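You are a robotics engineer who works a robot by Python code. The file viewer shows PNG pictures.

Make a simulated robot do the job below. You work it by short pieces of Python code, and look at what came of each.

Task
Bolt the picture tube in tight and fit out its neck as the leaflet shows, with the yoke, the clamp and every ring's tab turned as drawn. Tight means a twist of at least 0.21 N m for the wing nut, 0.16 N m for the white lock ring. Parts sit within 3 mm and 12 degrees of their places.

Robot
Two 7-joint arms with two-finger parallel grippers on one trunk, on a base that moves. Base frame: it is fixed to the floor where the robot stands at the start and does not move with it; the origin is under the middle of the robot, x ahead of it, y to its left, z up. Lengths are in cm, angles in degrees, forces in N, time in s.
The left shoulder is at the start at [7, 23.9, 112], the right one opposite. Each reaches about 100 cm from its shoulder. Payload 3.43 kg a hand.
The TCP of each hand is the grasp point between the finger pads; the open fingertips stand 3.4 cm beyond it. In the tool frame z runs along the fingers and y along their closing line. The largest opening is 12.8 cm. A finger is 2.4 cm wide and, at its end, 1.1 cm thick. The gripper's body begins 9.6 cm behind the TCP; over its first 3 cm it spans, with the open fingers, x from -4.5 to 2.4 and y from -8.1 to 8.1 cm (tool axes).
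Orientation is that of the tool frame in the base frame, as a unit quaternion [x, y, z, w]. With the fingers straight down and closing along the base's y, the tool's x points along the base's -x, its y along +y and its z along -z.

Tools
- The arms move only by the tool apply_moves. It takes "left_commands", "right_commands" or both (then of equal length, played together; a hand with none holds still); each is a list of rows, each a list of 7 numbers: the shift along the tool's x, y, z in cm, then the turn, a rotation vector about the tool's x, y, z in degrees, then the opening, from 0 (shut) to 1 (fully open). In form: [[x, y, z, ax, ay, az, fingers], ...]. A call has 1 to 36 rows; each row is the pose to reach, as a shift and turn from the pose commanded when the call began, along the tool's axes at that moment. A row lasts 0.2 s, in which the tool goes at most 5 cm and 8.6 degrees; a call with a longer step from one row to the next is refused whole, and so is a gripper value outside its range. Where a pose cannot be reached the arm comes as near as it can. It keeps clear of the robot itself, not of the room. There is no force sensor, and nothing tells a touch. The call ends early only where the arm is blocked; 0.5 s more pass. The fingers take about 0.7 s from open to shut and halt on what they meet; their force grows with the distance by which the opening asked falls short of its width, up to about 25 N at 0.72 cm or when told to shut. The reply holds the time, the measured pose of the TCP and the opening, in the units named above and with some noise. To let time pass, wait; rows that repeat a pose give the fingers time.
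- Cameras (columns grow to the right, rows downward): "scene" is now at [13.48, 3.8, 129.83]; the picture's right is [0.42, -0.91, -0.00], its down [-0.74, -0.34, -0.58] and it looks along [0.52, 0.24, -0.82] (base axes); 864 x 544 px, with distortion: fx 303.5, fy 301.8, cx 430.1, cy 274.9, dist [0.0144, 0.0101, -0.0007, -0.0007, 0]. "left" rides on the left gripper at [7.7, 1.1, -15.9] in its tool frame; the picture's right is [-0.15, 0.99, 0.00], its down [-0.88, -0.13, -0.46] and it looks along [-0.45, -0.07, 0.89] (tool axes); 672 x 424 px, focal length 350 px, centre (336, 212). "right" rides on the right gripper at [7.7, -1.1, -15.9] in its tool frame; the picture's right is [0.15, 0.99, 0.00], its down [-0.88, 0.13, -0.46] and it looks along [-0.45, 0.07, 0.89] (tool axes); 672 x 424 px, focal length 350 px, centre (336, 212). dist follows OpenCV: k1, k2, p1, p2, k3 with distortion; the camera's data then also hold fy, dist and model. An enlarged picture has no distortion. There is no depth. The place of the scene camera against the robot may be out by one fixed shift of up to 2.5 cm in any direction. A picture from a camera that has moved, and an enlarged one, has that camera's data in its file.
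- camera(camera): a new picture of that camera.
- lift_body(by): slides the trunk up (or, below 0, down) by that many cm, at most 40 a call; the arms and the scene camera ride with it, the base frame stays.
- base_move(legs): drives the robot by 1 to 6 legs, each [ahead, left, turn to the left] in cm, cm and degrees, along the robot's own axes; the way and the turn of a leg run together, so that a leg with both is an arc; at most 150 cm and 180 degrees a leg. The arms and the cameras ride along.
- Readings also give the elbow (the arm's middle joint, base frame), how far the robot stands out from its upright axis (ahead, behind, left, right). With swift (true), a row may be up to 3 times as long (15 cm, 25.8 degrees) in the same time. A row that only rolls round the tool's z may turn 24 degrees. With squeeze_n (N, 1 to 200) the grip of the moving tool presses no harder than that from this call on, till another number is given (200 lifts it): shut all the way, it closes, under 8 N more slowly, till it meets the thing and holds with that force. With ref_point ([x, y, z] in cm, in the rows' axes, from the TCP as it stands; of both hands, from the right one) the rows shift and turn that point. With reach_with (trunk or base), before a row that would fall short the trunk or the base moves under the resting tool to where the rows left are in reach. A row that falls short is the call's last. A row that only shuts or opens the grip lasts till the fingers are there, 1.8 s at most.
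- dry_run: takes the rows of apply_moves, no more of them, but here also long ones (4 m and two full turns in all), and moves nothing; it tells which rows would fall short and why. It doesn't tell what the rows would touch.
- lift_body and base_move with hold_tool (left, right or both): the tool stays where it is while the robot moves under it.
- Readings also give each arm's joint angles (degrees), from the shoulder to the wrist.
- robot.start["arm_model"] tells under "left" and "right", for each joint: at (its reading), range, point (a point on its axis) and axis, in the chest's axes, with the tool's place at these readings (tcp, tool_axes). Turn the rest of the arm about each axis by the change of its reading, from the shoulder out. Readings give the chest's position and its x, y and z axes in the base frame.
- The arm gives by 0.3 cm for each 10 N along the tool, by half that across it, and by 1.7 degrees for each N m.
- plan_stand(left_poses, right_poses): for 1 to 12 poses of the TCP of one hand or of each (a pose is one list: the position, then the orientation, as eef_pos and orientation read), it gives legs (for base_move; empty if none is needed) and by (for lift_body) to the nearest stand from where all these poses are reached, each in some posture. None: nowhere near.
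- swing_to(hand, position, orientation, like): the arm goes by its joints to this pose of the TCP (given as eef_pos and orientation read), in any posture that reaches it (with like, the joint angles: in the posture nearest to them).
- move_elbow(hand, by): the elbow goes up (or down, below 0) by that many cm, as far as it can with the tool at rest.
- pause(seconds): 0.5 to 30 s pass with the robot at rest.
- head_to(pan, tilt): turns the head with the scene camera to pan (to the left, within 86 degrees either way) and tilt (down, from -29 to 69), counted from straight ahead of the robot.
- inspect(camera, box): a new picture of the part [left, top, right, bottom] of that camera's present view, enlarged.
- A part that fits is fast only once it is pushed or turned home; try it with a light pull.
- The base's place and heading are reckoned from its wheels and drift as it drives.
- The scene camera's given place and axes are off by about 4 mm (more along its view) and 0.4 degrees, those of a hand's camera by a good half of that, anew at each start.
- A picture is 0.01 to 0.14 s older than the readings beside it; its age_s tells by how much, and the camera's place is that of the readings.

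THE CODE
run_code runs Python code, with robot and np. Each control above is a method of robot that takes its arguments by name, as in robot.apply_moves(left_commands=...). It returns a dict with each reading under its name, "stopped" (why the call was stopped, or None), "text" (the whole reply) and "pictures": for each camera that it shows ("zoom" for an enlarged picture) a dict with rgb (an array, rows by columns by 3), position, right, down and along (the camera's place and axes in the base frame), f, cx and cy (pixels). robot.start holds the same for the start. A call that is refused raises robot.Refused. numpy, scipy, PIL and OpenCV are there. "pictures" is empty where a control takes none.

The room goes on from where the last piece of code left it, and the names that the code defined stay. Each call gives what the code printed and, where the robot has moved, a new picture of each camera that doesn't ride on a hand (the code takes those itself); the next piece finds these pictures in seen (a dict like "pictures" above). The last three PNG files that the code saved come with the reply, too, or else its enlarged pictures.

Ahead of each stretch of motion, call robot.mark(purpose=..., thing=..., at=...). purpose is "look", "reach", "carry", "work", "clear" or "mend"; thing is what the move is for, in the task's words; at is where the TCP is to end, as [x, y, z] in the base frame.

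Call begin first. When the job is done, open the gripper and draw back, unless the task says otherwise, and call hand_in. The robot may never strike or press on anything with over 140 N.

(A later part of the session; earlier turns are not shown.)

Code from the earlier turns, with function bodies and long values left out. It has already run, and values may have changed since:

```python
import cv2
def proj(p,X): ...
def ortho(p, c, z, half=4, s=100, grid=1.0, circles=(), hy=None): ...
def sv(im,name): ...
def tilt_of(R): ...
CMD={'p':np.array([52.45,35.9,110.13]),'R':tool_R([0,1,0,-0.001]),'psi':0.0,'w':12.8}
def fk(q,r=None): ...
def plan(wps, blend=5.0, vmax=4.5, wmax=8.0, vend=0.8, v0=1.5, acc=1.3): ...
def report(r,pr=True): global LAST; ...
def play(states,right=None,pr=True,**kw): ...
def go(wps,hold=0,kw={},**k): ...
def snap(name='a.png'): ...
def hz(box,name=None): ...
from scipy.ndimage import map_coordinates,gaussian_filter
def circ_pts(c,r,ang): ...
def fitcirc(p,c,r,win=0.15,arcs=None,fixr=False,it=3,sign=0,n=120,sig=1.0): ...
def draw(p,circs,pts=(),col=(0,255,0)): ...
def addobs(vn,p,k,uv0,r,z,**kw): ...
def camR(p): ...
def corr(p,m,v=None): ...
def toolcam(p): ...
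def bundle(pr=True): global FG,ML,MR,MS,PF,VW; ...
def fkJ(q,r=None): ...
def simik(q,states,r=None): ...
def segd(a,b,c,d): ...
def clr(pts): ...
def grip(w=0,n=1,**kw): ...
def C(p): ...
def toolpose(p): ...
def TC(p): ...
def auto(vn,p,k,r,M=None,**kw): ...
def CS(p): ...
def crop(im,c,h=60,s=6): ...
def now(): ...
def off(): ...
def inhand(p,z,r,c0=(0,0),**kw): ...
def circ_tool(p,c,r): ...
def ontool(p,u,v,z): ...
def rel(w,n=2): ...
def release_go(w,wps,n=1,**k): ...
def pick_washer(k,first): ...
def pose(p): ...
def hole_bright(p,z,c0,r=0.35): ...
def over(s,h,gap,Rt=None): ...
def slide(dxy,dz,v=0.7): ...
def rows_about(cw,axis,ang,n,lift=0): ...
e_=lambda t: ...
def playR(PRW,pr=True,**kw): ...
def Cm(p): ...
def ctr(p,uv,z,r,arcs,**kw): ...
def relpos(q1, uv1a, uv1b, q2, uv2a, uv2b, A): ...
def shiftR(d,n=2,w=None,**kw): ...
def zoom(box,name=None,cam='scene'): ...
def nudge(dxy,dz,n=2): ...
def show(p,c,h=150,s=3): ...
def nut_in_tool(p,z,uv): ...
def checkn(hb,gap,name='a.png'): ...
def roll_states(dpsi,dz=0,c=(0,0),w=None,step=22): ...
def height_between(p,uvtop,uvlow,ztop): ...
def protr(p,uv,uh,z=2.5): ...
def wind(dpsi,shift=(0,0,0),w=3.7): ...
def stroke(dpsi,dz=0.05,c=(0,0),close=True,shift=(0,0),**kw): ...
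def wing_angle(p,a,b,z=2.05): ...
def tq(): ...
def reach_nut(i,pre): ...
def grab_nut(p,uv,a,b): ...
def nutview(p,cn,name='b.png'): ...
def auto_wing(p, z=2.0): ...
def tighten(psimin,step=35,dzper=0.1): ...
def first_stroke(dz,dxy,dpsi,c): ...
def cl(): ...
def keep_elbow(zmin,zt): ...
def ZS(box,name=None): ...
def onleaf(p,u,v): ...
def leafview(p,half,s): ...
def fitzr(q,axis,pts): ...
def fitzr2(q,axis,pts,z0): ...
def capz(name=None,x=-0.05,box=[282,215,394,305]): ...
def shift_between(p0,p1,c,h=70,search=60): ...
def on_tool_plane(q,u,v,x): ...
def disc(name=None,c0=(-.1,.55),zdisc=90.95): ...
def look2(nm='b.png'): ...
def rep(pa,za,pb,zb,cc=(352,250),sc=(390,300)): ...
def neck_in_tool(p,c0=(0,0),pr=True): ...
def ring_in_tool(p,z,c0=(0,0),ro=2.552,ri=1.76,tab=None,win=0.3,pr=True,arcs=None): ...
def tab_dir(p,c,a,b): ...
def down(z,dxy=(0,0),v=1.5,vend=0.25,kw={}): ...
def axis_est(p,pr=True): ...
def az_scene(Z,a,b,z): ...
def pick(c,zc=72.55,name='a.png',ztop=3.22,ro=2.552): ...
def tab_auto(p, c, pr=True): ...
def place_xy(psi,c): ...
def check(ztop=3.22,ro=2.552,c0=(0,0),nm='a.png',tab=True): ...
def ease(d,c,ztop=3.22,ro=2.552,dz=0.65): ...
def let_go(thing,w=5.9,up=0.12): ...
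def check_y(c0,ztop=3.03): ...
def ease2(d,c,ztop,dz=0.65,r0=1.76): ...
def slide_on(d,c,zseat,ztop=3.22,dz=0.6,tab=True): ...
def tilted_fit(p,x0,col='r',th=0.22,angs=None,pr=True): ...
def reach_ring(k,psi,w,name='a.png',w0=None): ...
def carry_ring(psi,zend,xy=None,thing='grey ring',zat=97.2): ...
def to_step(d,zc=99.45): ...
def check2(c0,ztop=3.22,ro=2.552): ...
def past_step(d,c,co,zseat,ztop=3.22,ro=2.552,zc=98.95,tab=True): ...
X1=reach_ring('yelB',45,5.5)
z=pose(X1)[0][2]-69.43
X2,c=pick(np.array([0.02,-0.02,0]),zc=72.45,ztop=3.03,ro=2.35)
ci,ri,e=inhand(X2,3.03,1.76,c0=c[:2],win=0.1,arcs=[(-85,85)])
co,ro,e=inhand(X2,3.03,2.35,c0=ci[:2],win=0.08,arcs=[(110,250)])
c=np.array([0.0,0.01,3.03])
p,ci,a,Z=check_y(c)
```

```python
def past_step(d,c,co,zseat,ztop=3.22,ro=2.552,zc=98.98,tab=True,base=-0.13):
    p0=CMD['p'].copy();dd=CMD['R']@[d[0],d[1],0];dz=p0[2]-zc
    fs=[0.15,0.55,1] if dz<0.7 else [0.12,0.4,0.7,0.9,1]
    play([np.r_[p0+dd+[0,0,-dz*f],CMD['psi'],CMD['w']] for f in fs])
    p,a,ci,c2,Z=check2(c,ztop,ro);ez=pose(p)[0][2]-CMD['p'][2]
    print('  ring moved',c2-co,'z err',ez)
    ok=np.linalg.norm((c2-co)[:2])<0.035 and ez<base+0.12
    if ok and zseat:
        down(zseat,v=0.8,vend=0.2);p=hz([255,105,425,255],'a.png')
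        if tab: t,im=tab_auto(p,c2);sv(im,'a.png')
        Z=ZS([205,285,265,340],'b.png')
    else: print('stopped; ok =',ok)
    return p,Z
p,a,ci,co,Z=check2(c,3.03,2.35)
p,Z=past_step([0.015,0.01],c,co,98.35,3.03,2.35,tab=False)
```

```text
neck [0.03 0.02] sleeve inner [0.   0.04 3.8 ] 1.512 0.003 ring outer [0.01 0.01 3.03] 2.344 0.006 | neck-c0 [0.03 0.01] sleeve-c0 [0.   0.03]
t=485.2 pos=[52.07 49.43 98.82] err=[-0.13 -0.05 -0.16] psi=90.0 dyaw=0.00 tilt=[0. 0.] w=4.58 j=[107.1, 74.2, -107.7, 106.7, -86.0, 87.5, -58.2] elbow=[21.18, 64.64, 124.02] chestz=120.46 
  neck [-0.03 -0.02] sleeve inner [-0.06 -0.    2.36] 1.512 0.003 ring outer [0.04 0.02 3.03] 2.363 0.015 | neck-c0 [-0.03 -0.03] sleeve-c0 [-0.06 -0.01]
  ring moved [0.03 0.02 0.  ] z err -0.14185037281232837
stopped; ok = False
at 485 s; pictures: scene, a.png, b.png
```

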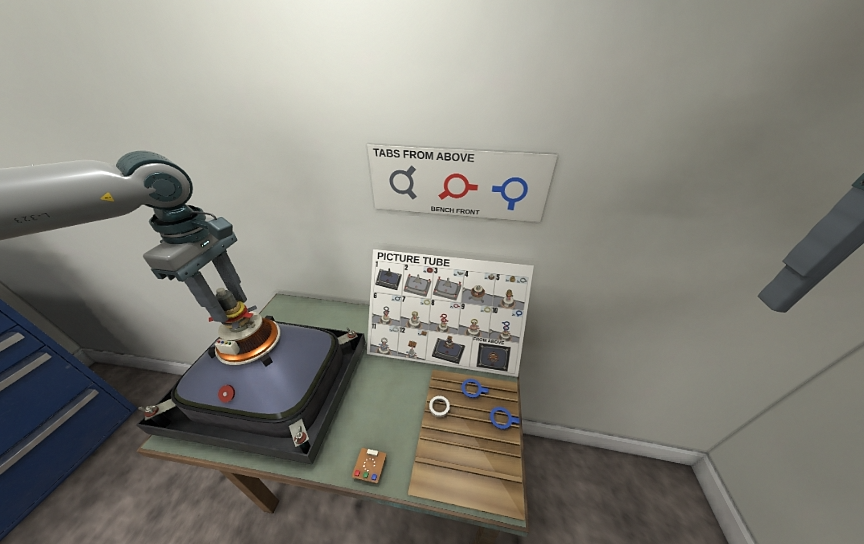

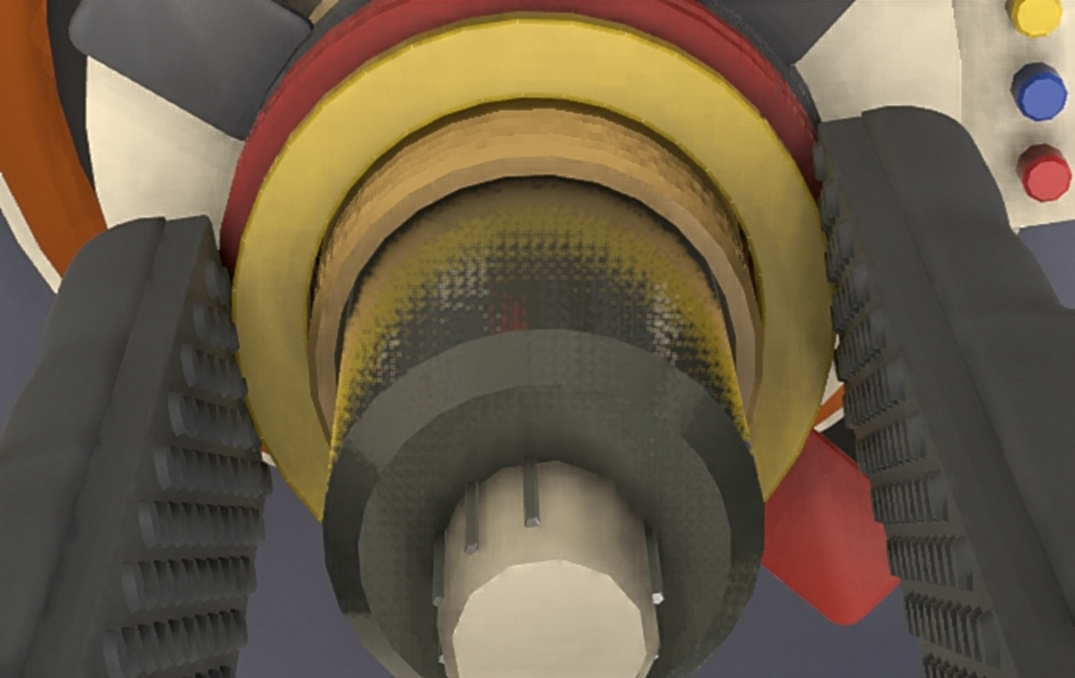

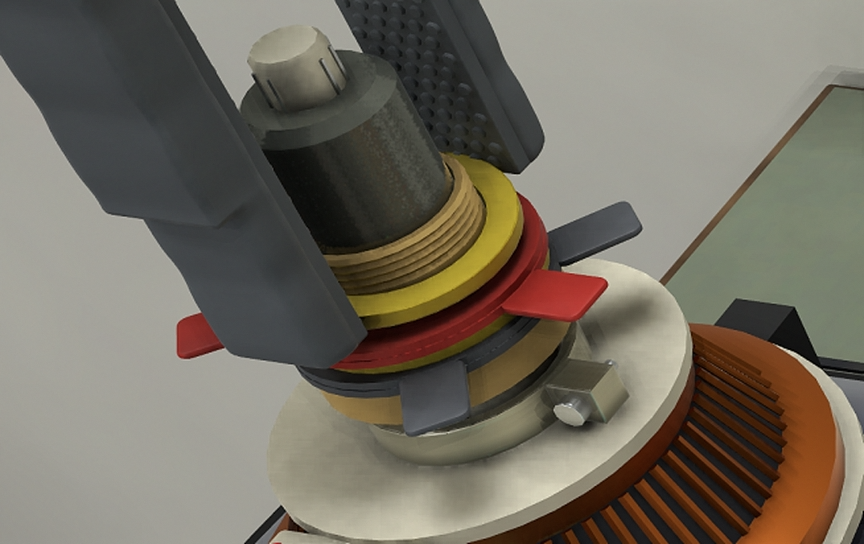

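```python
pn=hz([250,110,430,230])
def prof(p,z,y=0.0,x0=1.4,x1=2.8):
    q=TC(p);xs=np.arange(x0,x1,0.02);uv=proj(q,np.stack([xs,0*xs+y,0*xs+z],-1))
    return xs,np.stack([map_coordinates(p['rgb'][...,j].astype(float),[uv[:,1]-.5,uv[:,0]-.5],order=1) for j in range(3)],-1)
a_=ortho(TC(X2),[0,0],3.03,half=3,s=90,grid=0);b_=ortho(TC(pn),[0,0],3.03,half=3,s=90,grid=0)
im=np.hstack([a_,b_]).copy()
for x in (1.76,2.35,-2.35):
    v=int((3-x)*90);cv2.line(im,(0,v),(im.shape[1],v),(0,255,0),1)
sv(im,'a.png')
```

```text
at 485 s; pictures: a.png
```

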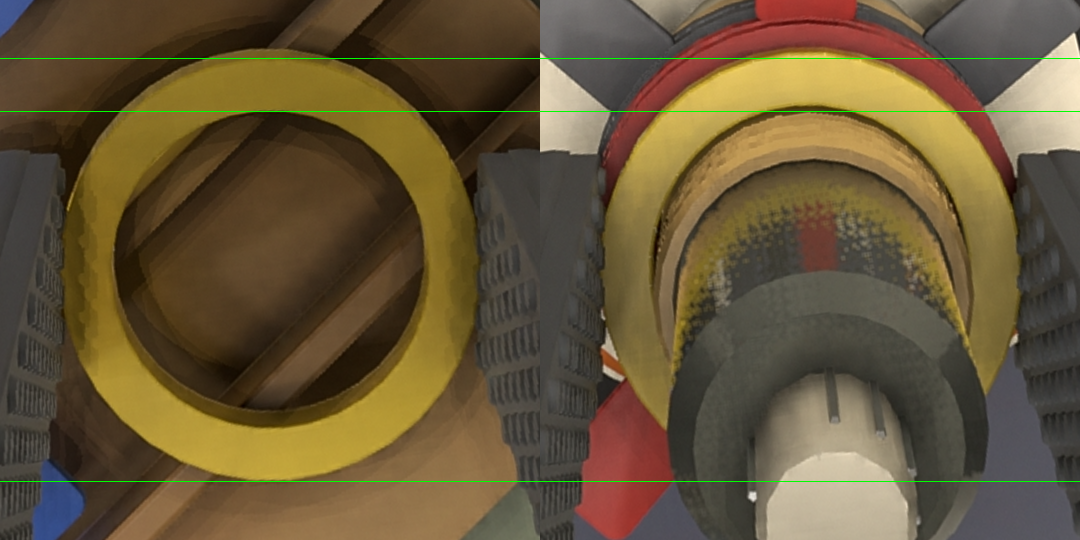

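```python
p0=CMD['p'].copy();dd=CMD['R']@[-0.13,-0.01,0]
play([np.r_[p0+dd*0.5,CMD['psi'],0],np.r_[p0+dd,CMD['psi'],0]])
p,a,ci,c2,Z=check2(c,3.03,2.35)
def hole_x(p,z,c0): 
    ci,ri,e=inhand(p,z,1.76,c0=c0[:2],win=0.1,arcs=[(-25,25)],fixr=True,sign=1);return ci
print(hole_x(hz([250,110,430,230]),3.03,c),hole_x(pn,3.03,c),hole_x(X2,3.03,c))
```

```text
t=485.8 pos=[52.   49.45 98.76] err=[-0.21 -0.16 -0.22] psi=90.0 dyaw=0.00 tilt=[0. 0.] w=4.58 j=[107.0, 74.1, -107.6, 106.5, -86.0, 87.4, -58.4] elbow=[21.34, 64.33, 123.84] chestz=120.46 
  neck [0.01 0.04] sleeve inner [-0.04  0.05  2.39] 1.513 0.002 ring outer [0.03 0.   3.03] 2.376 0.015 | neck-c0 [0.01 0.03] sleeve-c0 [-0.04  0.04]
[0.07 0.04 3.03] [0.07 0.02 3.03] [0.   0.01 3.03]
at 486 s; pictures: scene, a.png, b.png
```

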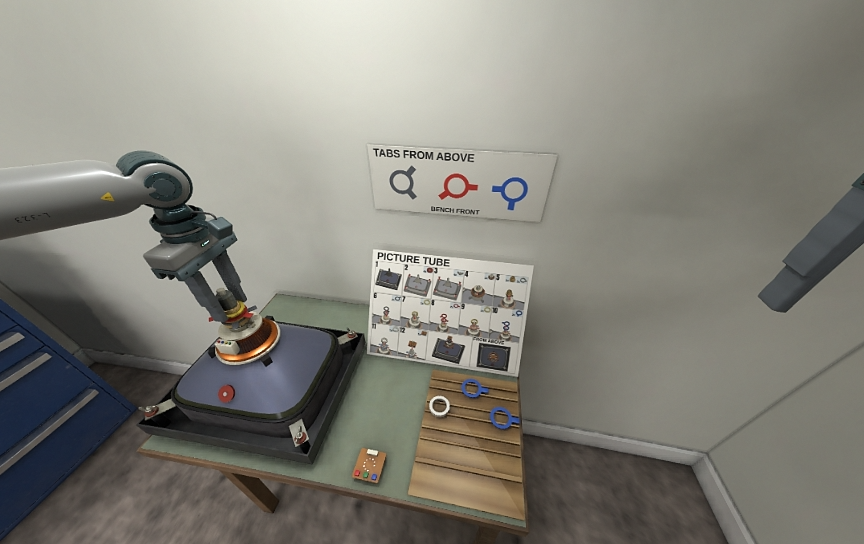

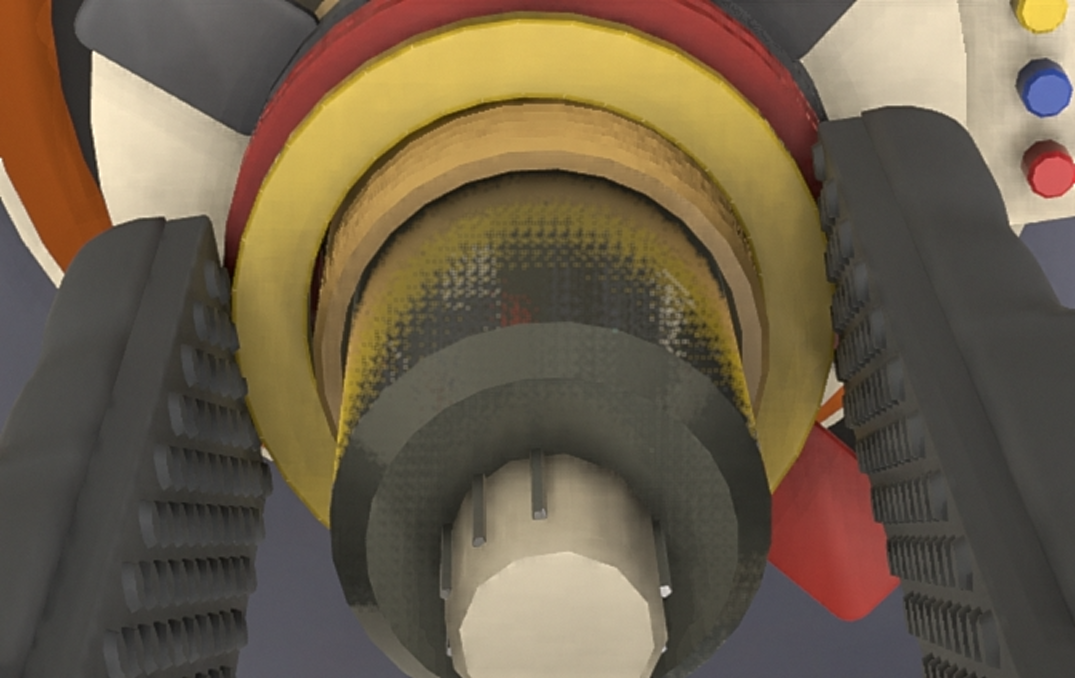

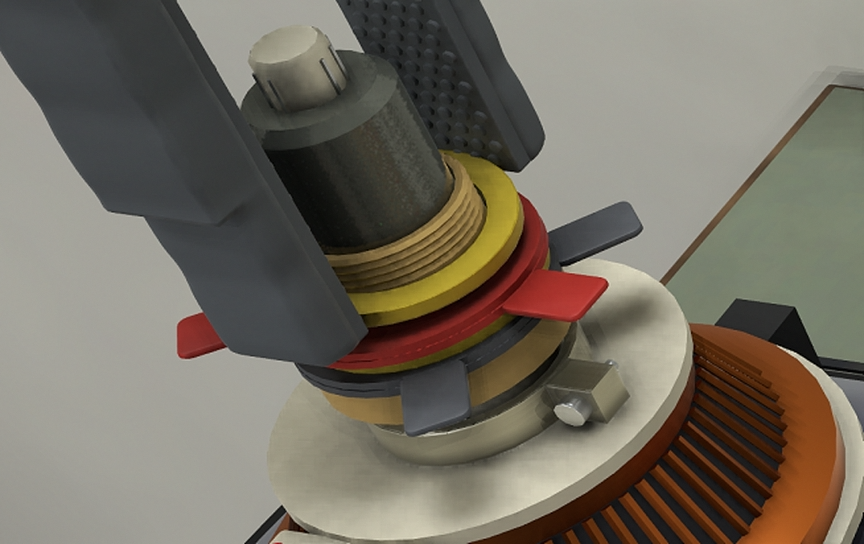

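```python
nudge([0.0,0.02],0.3,2)
p,a,ci,c2,Z=check2(c,3.03,2.35)
print(hole_x(hz([250,110,430,230]),3.03,c))
```

```text
t=486.6 pos=[51.92 49.41 98.56] err=[-0.27 -0.21 -0.12] psi=90.0 dyaw=0.00 tilt=[ 0.08 -0.08] w=4.58 j=[106.7, 74.3, -107.7, 106.8, -86.2, 87.1, -58.3] elbow=[21.23, 64.35, 123.71] chestz=120.46 
  neck [-0.   -0.05] sleeve inner [-0.06 -0.03  2.11] 1.513 0.003 ring outer [0.04 0.02 3.03] 2.363 0.013 | neck-c0 [-0.   -0.06] sleeve-c0 [-0.06 -0.04]
[0.07 0.02 3.03]
at 487 s; pictures: scene, a.png, b.png
```

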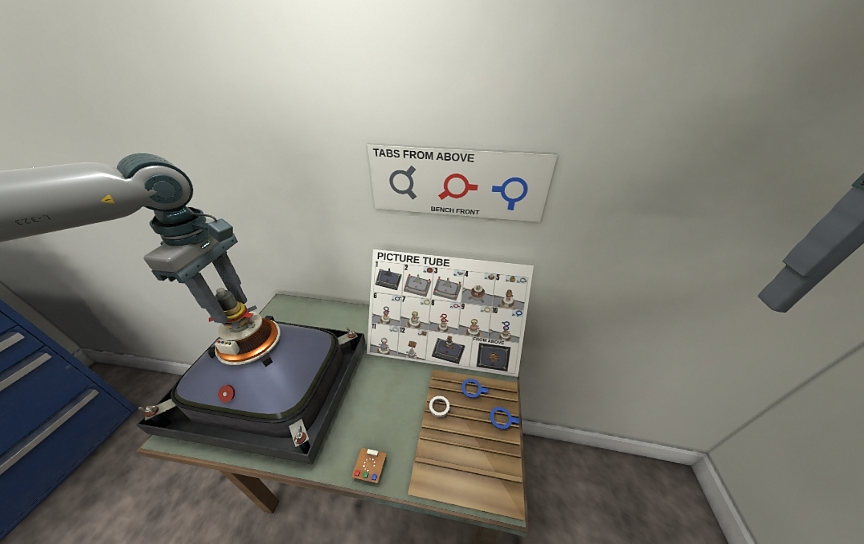

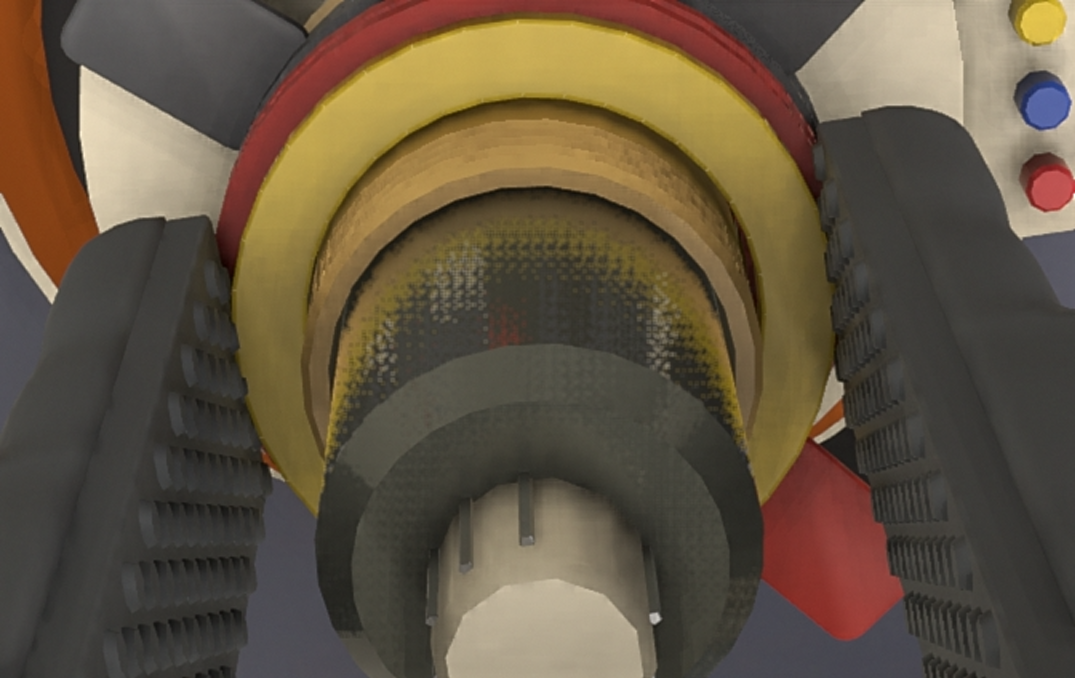

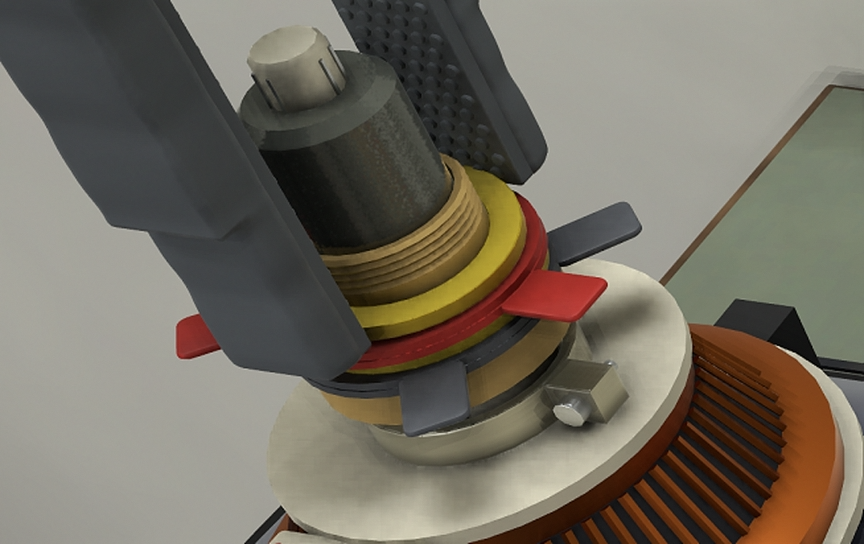

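```python
nudge([0.0,-0.01],0.3,2)
print(hole_x(hz([250,110,430,230]),3.03,c))
robot.mark(purpose='clear',thing='yellow ring',at=[52,49.4,108.3])
grip(5.8,1)
p=hz([255,105,425,255],'a.png')
Z=ZS([210,292,260,334],'b.png')
```

```text
t=487.4 pos=[52.02 49.38 98.26] err=[-0.18 -0.23 -0.12] psi=90.0 dyaw=0.00 tilt=[0. 0.] w=4.58 j=[106.3, 74.2, -107.7, 106.7, -86.4, 86.8, -58.3] elbow=[21.23, 64.35, 123.71] chestz=120.46 
[0.02 0.01 3.03]
t=487.9 pos=[52.03 49.41 98.23] err=[-0.17 -0.21 -0.15] psi=90.0 dyaw=0.00 tilt=[-0.08 -0.08] w=5.76 j=[106.3, 74.2, -107.7, 106.6, -86.3, 86.8, -58.4] elbow=[21.23, 64.35, 123.71] chestz=120.46
at 488 s; pictures: scene, a.png, b.png
```

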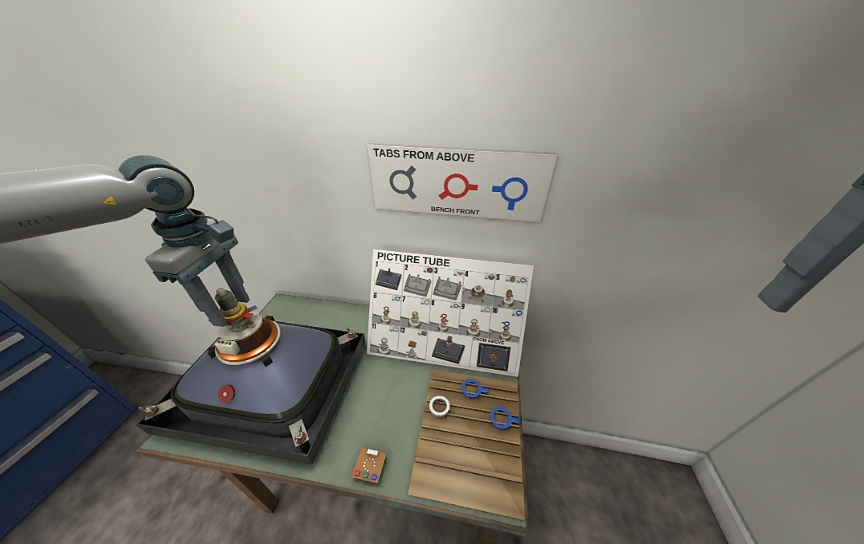

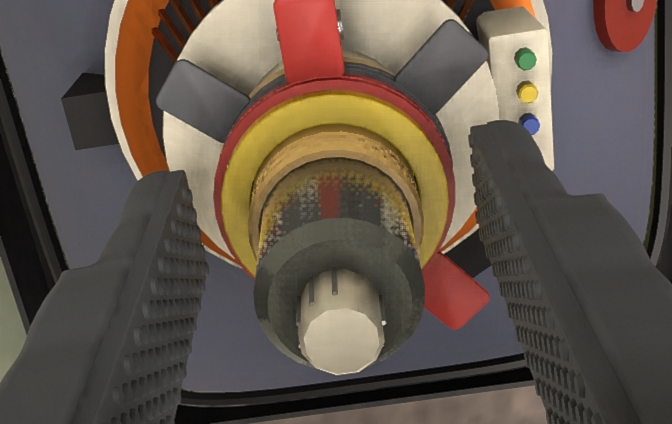

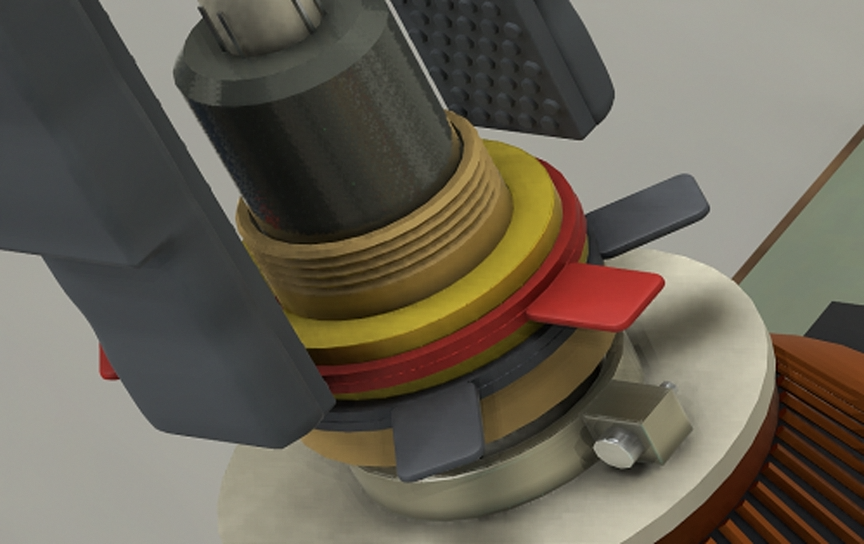

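```python
X1=reach_ring('blueA',135,5.8)
z=pose(X1)[0][2]-69.24
c,r,cs=ring_in_tool(X1,z);print(z)
t,im=tab_auto(X1,c);sv(im,'a.png')
```

```text
t=493.0 pos=[52.66 -8.51 73.67] err=[-0.25 -0.15 -0.23] psi=135.0 dyaw=0.23 tilt=[0.15 0.06] w=5.76 j=[79.9, 2.0, -112.6, 87.8, -100.3, 67.0, 45.1] elbow=[49.2, 22.63, 111.21] chestz=119.96 
  ring outer [ 0.03 -0.04  4.53] 2.556 0.008 inner [ 0.03 -0.04  4.53] 1.762 by size [ 0.05 -0.04  4.49]
4.526464337644541
  tab tool angle 45.0 score 0.193 azimuth -90.0
at 493 s; pictures: scene, a.png
```

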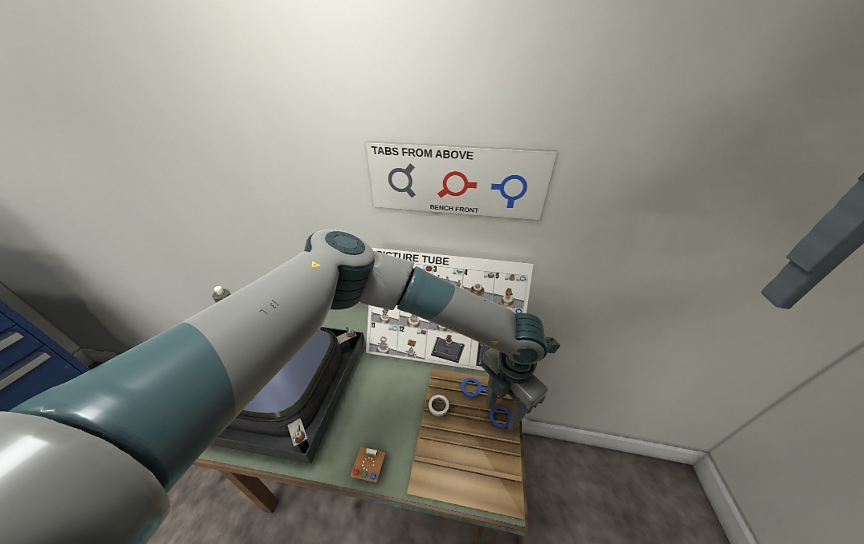

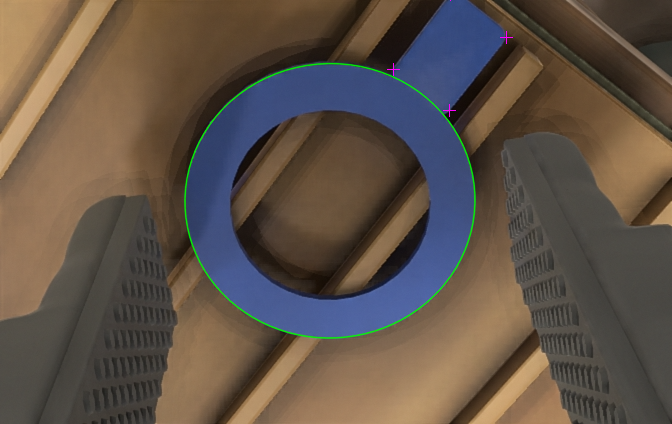

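```python
X2,c=pick(c,zc=72.55)
t,im=tab_auto(X2,c);sv(im,'a.png')
```

```text
t=493.7 pos=[52.83 -8.39 72.43] err=[-0.14 -0.03 -0.12] psi=135.0 dyaw=0.23 tilt=[-0.06  0.15] w=5.75 j=[78.8, 1.7, -113.1, 86.4, -100.9, 66.3, 44.3] elbow=[48.6, 22.14, 110.67] chestz=119.96 
t=494.6 pos=[52.84 -8.41 72.43] err=[-0.13 -0.05 -0.12] psi=135.0 dyaw=0.08 tilt=[-0.06  0.15] w=4.82 j=[78.7, 1.7, -113.0, 86.2, -100.7, 66.3, 44.1] elbow=[48.6, 22.14, 110.67] chestz=119.94 
  ring outer [0.16 0.01 3.22] 2.56 0.01 inner [0.17 0.01 3.22] 1.751 by size [0.18 0.02 3.16]
  tab tool angle 35.6 score 0.168 azimuth -80.6
at 495 s; pictures: scene, a.png
```

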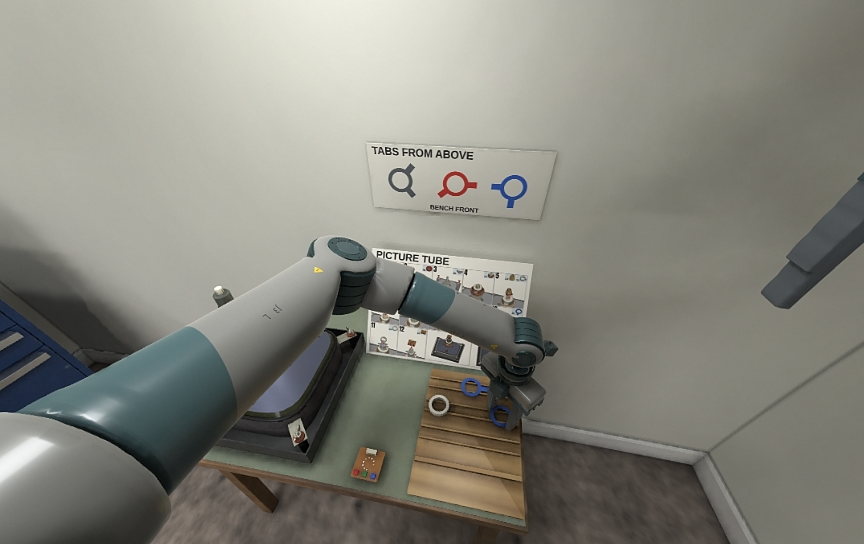

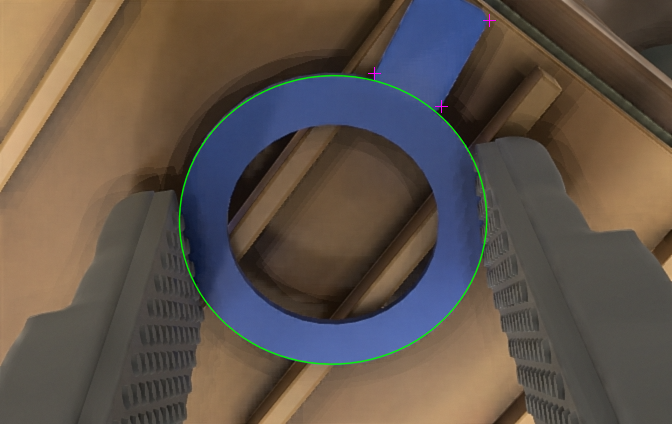

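```python
AXR=np.array([52.21,49.51]);psi=t;c=np.array([0.155,0.01,3.22])
carry_ring(psi,100.35,place_xy(psi,c),thing='blue ring',zat=98.7)
p,cc,a,Z=check(c0=c[:2])
p,a,ci,co,Z=check2(c)
print(hole_x(hz([250,110,430,230]),3.22,c),hole_x(X2,3.22,c))
```

```text
t=500.5 pos=[ 52.16  49.52 100.21] err=[-0.18 -0.07 -0.14] psi=35.6 dyaw=0.01 tilt=[ 0.25 -0.04] w=4.81 j=[107.5, 74.2, -105.2, 106.2, -85.3, 89.9, -113.0] elbow=[21.1, 64.21, 123.49] chestz=119.92 
  ring outer [0.15 0.01 3.22] 2.547 0.01 inner [0.09 0.01 3.22] 1.786 by size [0.14 0.01 3.25]
  tab tool angle 35.6 score 0.183 azimuth -180.0
  sleeve inner [-1.23 -0.22  3.77] 1.44 0.005
  neck [-1.31 -0.26] ring [0.15 0.01] diff [-1.47 -0.27]
  neck [-0.93 -0.14] sleeve inner [-1.04 -0.19  3.77] 1.679 0.005 ring outer [0.16 0.01 3.22] 2.549 0.009 | neck-c0 [-1.09 -0.15] sleeve-c0 [-1.19 -0.2 ]
[ 0.1  -0.01  3.22] [0.17 0.   3.22]
at 501 s; pictures: scene, a.png, b.png
```

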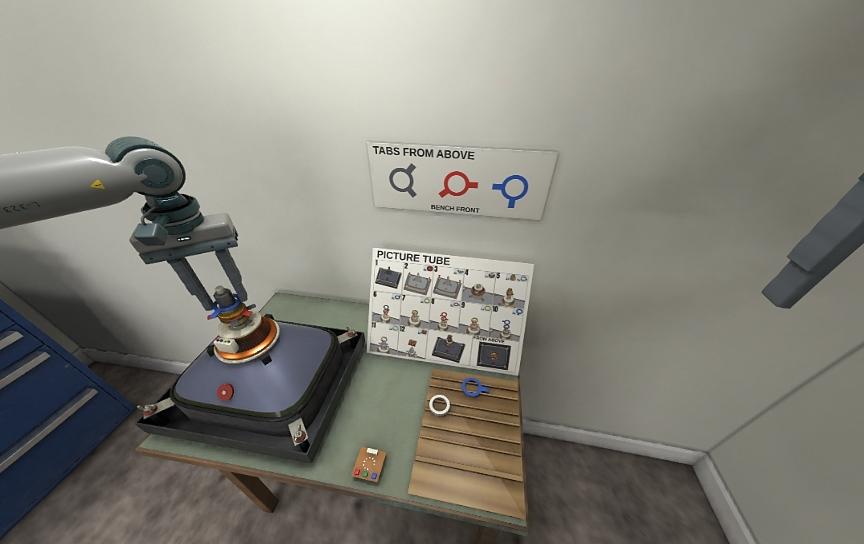

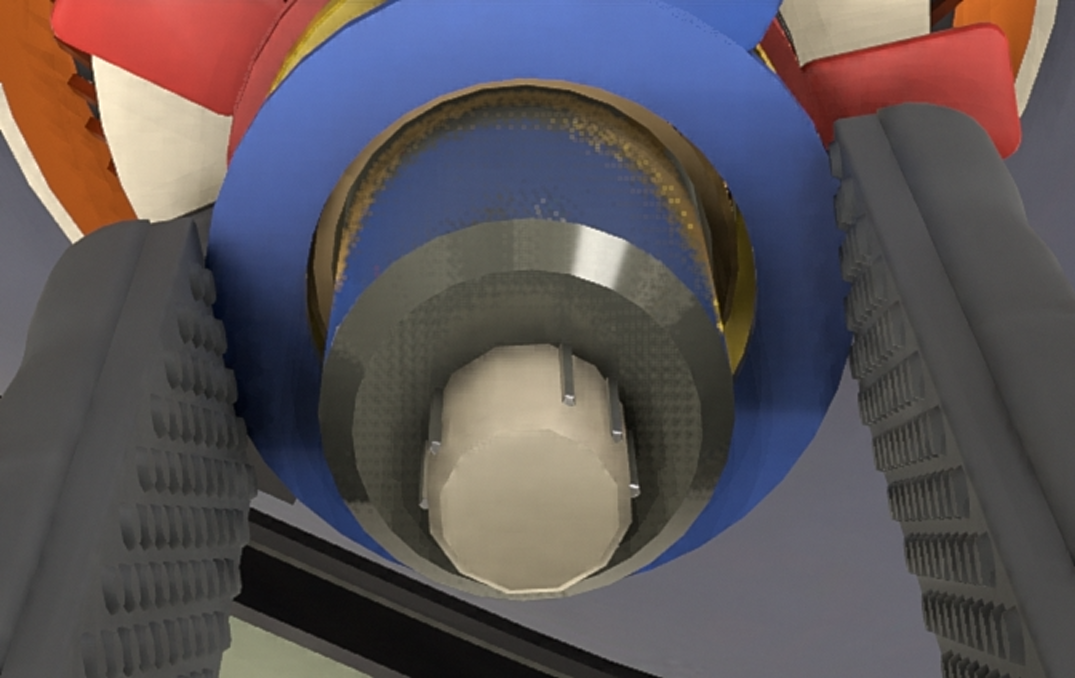

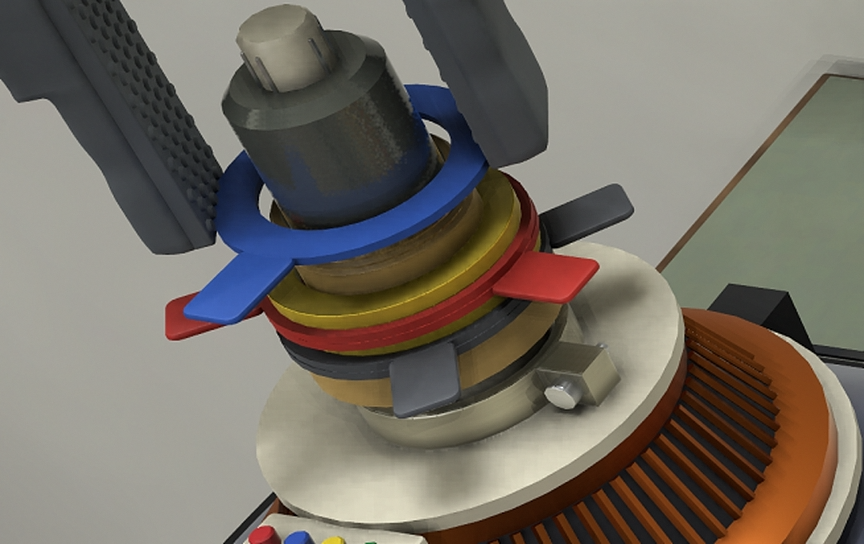

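```python
def axis_est(p,pr=True,c0=None):
    if c0 is None: c0=(c[0]+0.13,c[1]) 
    o=TC(p)['position'];cc,g,k,(rr,rg,rk)=neck_in_tool(p,c0=c0,pr=pr)
    s=o+(cc-o)*1.455/rr
    if pr: print('  shoulder by size',s, ' ->',s[:2]+[0.03,-0.02], ' implied shoulder z',pose(p)[0][2]-s[2])
    return s,(cc,rr)
s,_=axis_est(hz([270,160,410,290]))
p,a,ci,co,Z=check2(c)
```

```text
shoulder [ 0.34 -0.04  0.56] 1.429 0.004  glass top [ 0.34 -0.04  0.25] 1.183 0.003  cap [ 0.3  -0.04 -0.9 ] 0.588 0.013
  shoulder by size [ 0.21 -0.05  0.86]  -> [ 0.24 -0.07]  implied shoulder z 99.38716315026382
  neck [ 0.24 -0.07] sleeve inner [ 0.19 -0.05  3.77] 1.517 0.003 ring outer [0.16 0.01 3.22] 2.55 0.009 | neck-c0 [ 0.09 -0.08] sleeve-c0 [ 0.04 -0.06]
at 501 s; pictures: a.png, b.png
```

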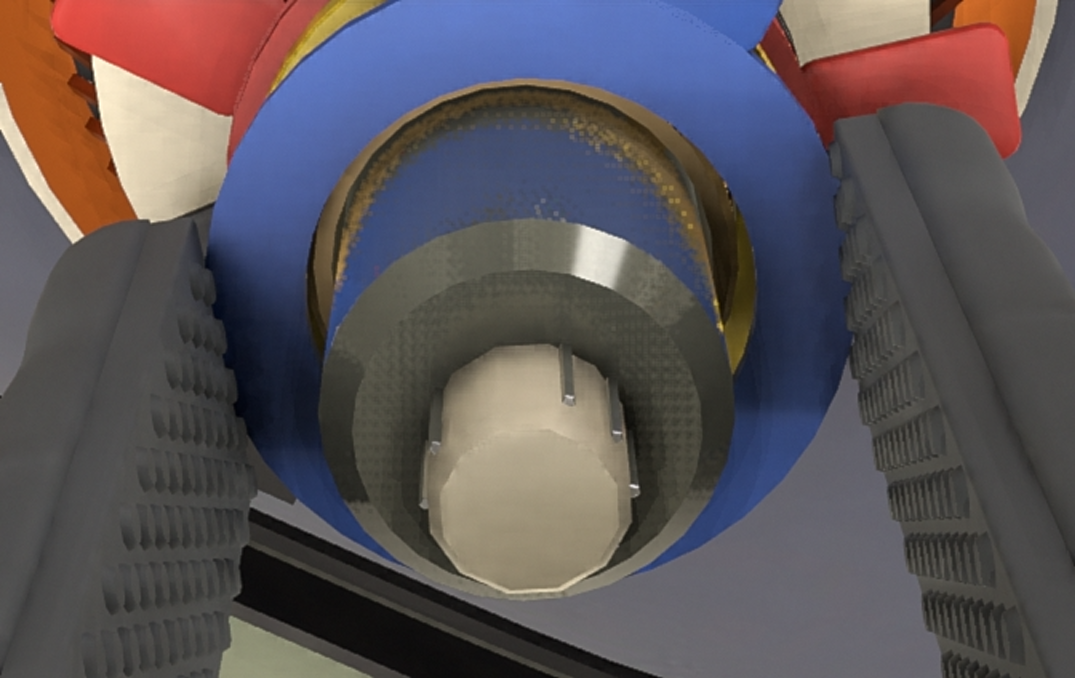

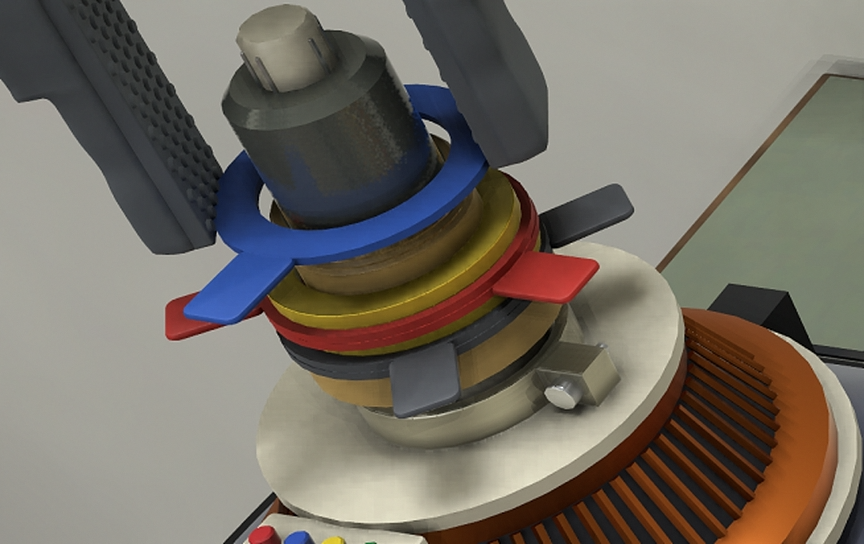

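```python
to_step([0.0,-0.045],99.45)
p,a,ci,co,Z=check2(c)
print(hole_x(hz([250,110,430,230]),3.22,c))
```

```text
t=501.8 pos=[52.25 49.43 99.39] err=[-0.12 -0.13 -0.06] psi=35.6 dyaw=0.01 tilt=[0.22 0.07] w=4.81 j=[106.5, 74.2, -105.4, 106.5, -85.8, 89.0, -112.7] elbow=[21.22, 64.31, 123.46] chestz=119.92 
  neck [0.1  0.07] sleeve inner [0.06 0.1  2.92] 1.514 0.003 ring outer [0.15 0.01 3.22] 2.546 0.006 | neck-c0 [-0.05  0.06] sleeve-c0 [-0.1   0.09]
[0.16 0.02 3.22]
at 502 s; pictures: scene, a.png, b.png
```

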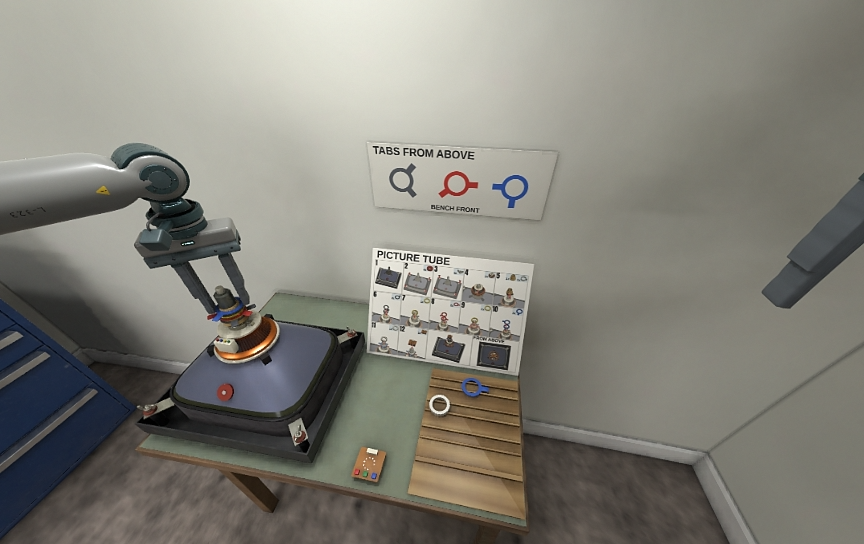

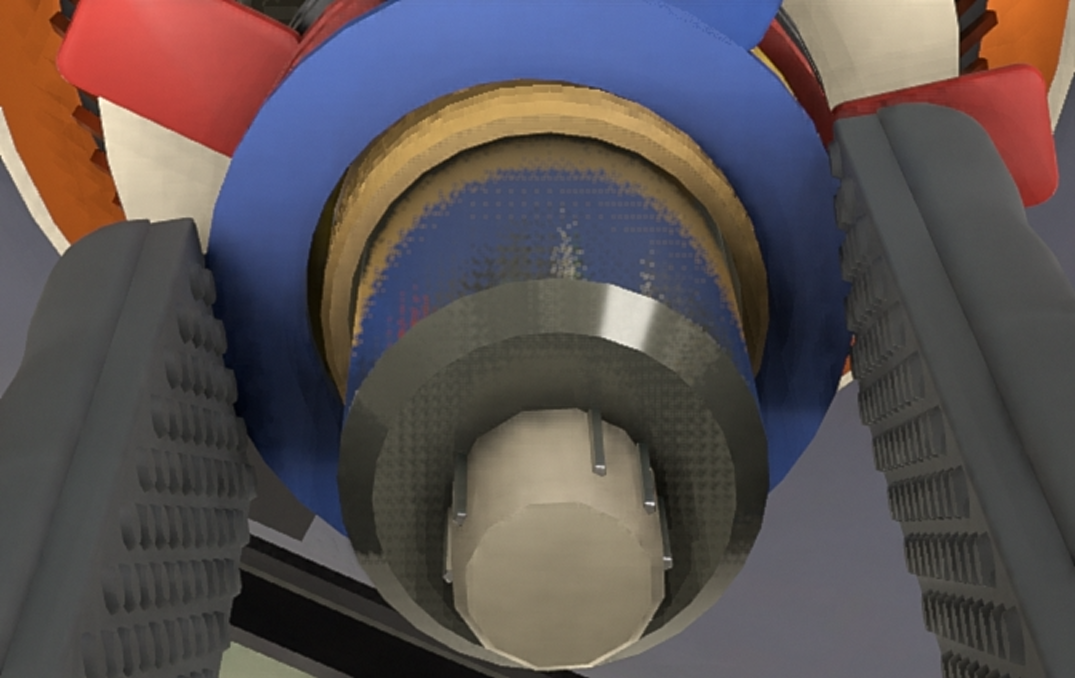

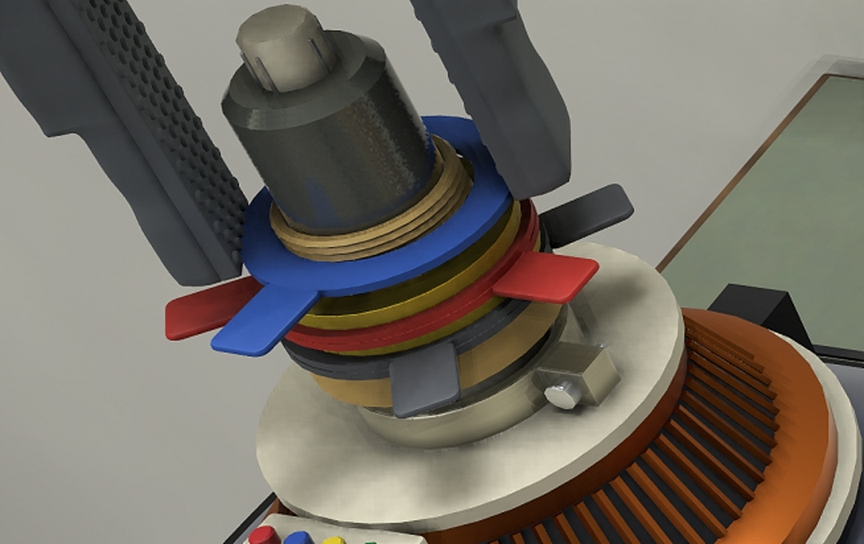

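```python
nudge([-0.07,0.06],0.15,2)
p,a,ci,co,Z=check2(c)
print(hole_x(hz([250,110,430,230]),3.22,c))
```

```text
t=502.3 pos=[52.14 49.54 99.2 ] err=[-0.25 -0.11 -0.1 ] psi=35.6 dyaw=0.01 tilt=[ 0.25 -0.04] w=4.81 j=[106.4, 74.3, -105.4, 106.4, -85.9, 88.8, -112.9] elbow=[21.22, 64.31, 123.46] chestz=119.92 
  neck [ 0.17 -0.  ] sleeve inner [0.15 0.03 2.73] 1.506 0.003 ring outer [0.16 0.01 3.22] 2.546 0.005 | neck-c0 [ 0.01 -0.01] sleeve-c0 [-0.    0.02]
[0.16 0.01 3.22]
at 502 s; pictures: scene, a.png, b.png
```

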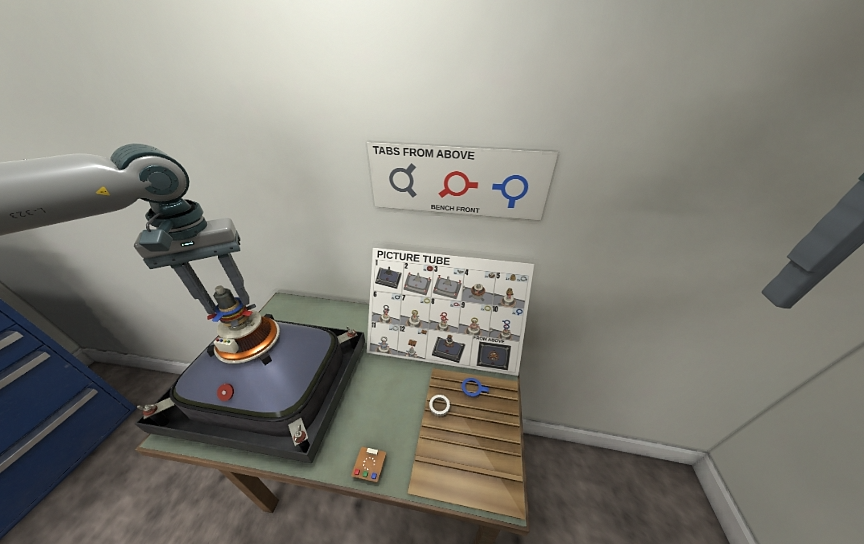

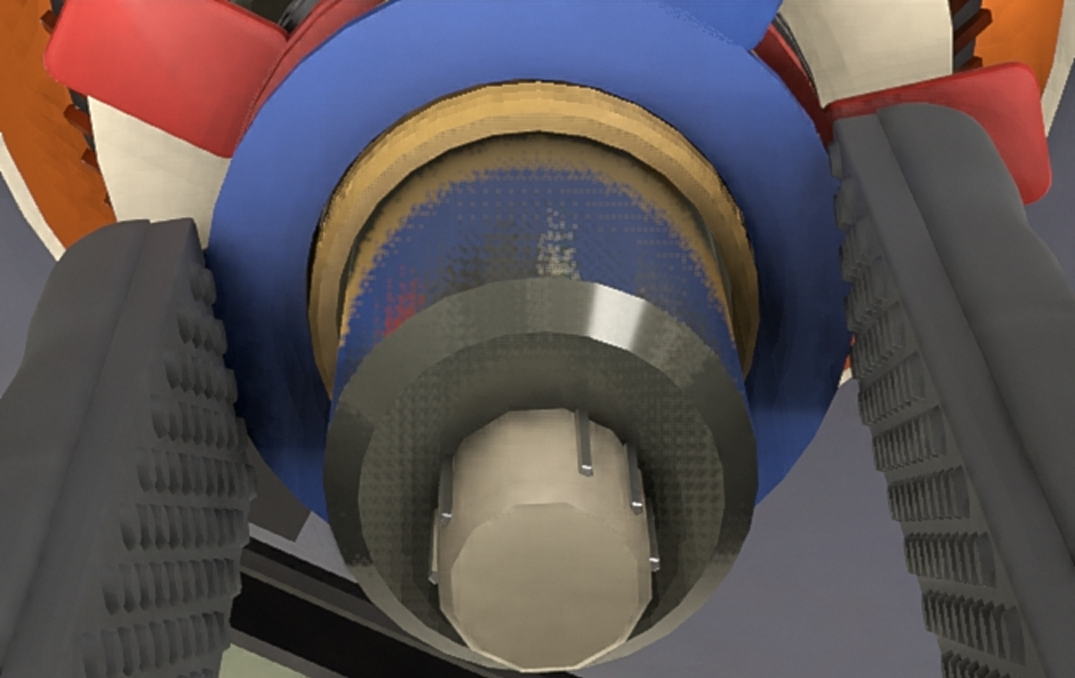

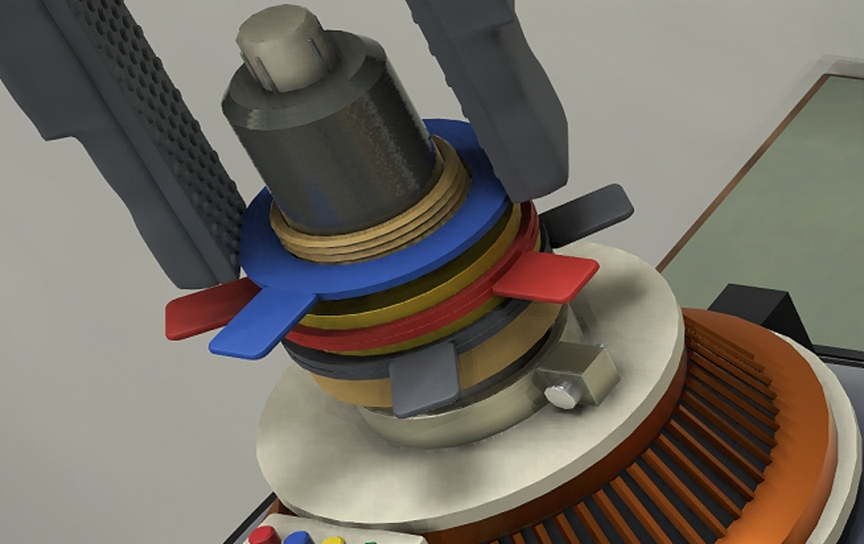

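```python
nudge([0,0],0.35,2)
p,a,ci,co,Z=check2(c)
h=hole_x(hz([250,110,430,230]),3.22,c);print(h, pose(p)[0][2]-CMD['p'][2])
```

```text
t=503.0 pos=[52.16 49.55 98.91] err=[-0.23 -0.1  -0.04] psi=35.6 dyaw=0.01 tilt=[ 0.18 -0.18] w=4.87 j=[106.0, 74.3, -105.4, 106.3, -86.0, 88.4, -113.0] elbow=[21.1, 64.25, 123.28] chestz=119.93 
  neck [ 0.18 -0.02] sleeve inner [0.16 0.01 2.5 ] 1.513 0.003 ring outer [0.16 0.01 3.22] 2.536 0.006 | neck-c0 [ 0.02 -0.03] sleeve-c0 [0. 0.]
[0.18 0.03 3.22] 0.034214298082204664
at 503 s; pictures: scene, a.png, b.png
```

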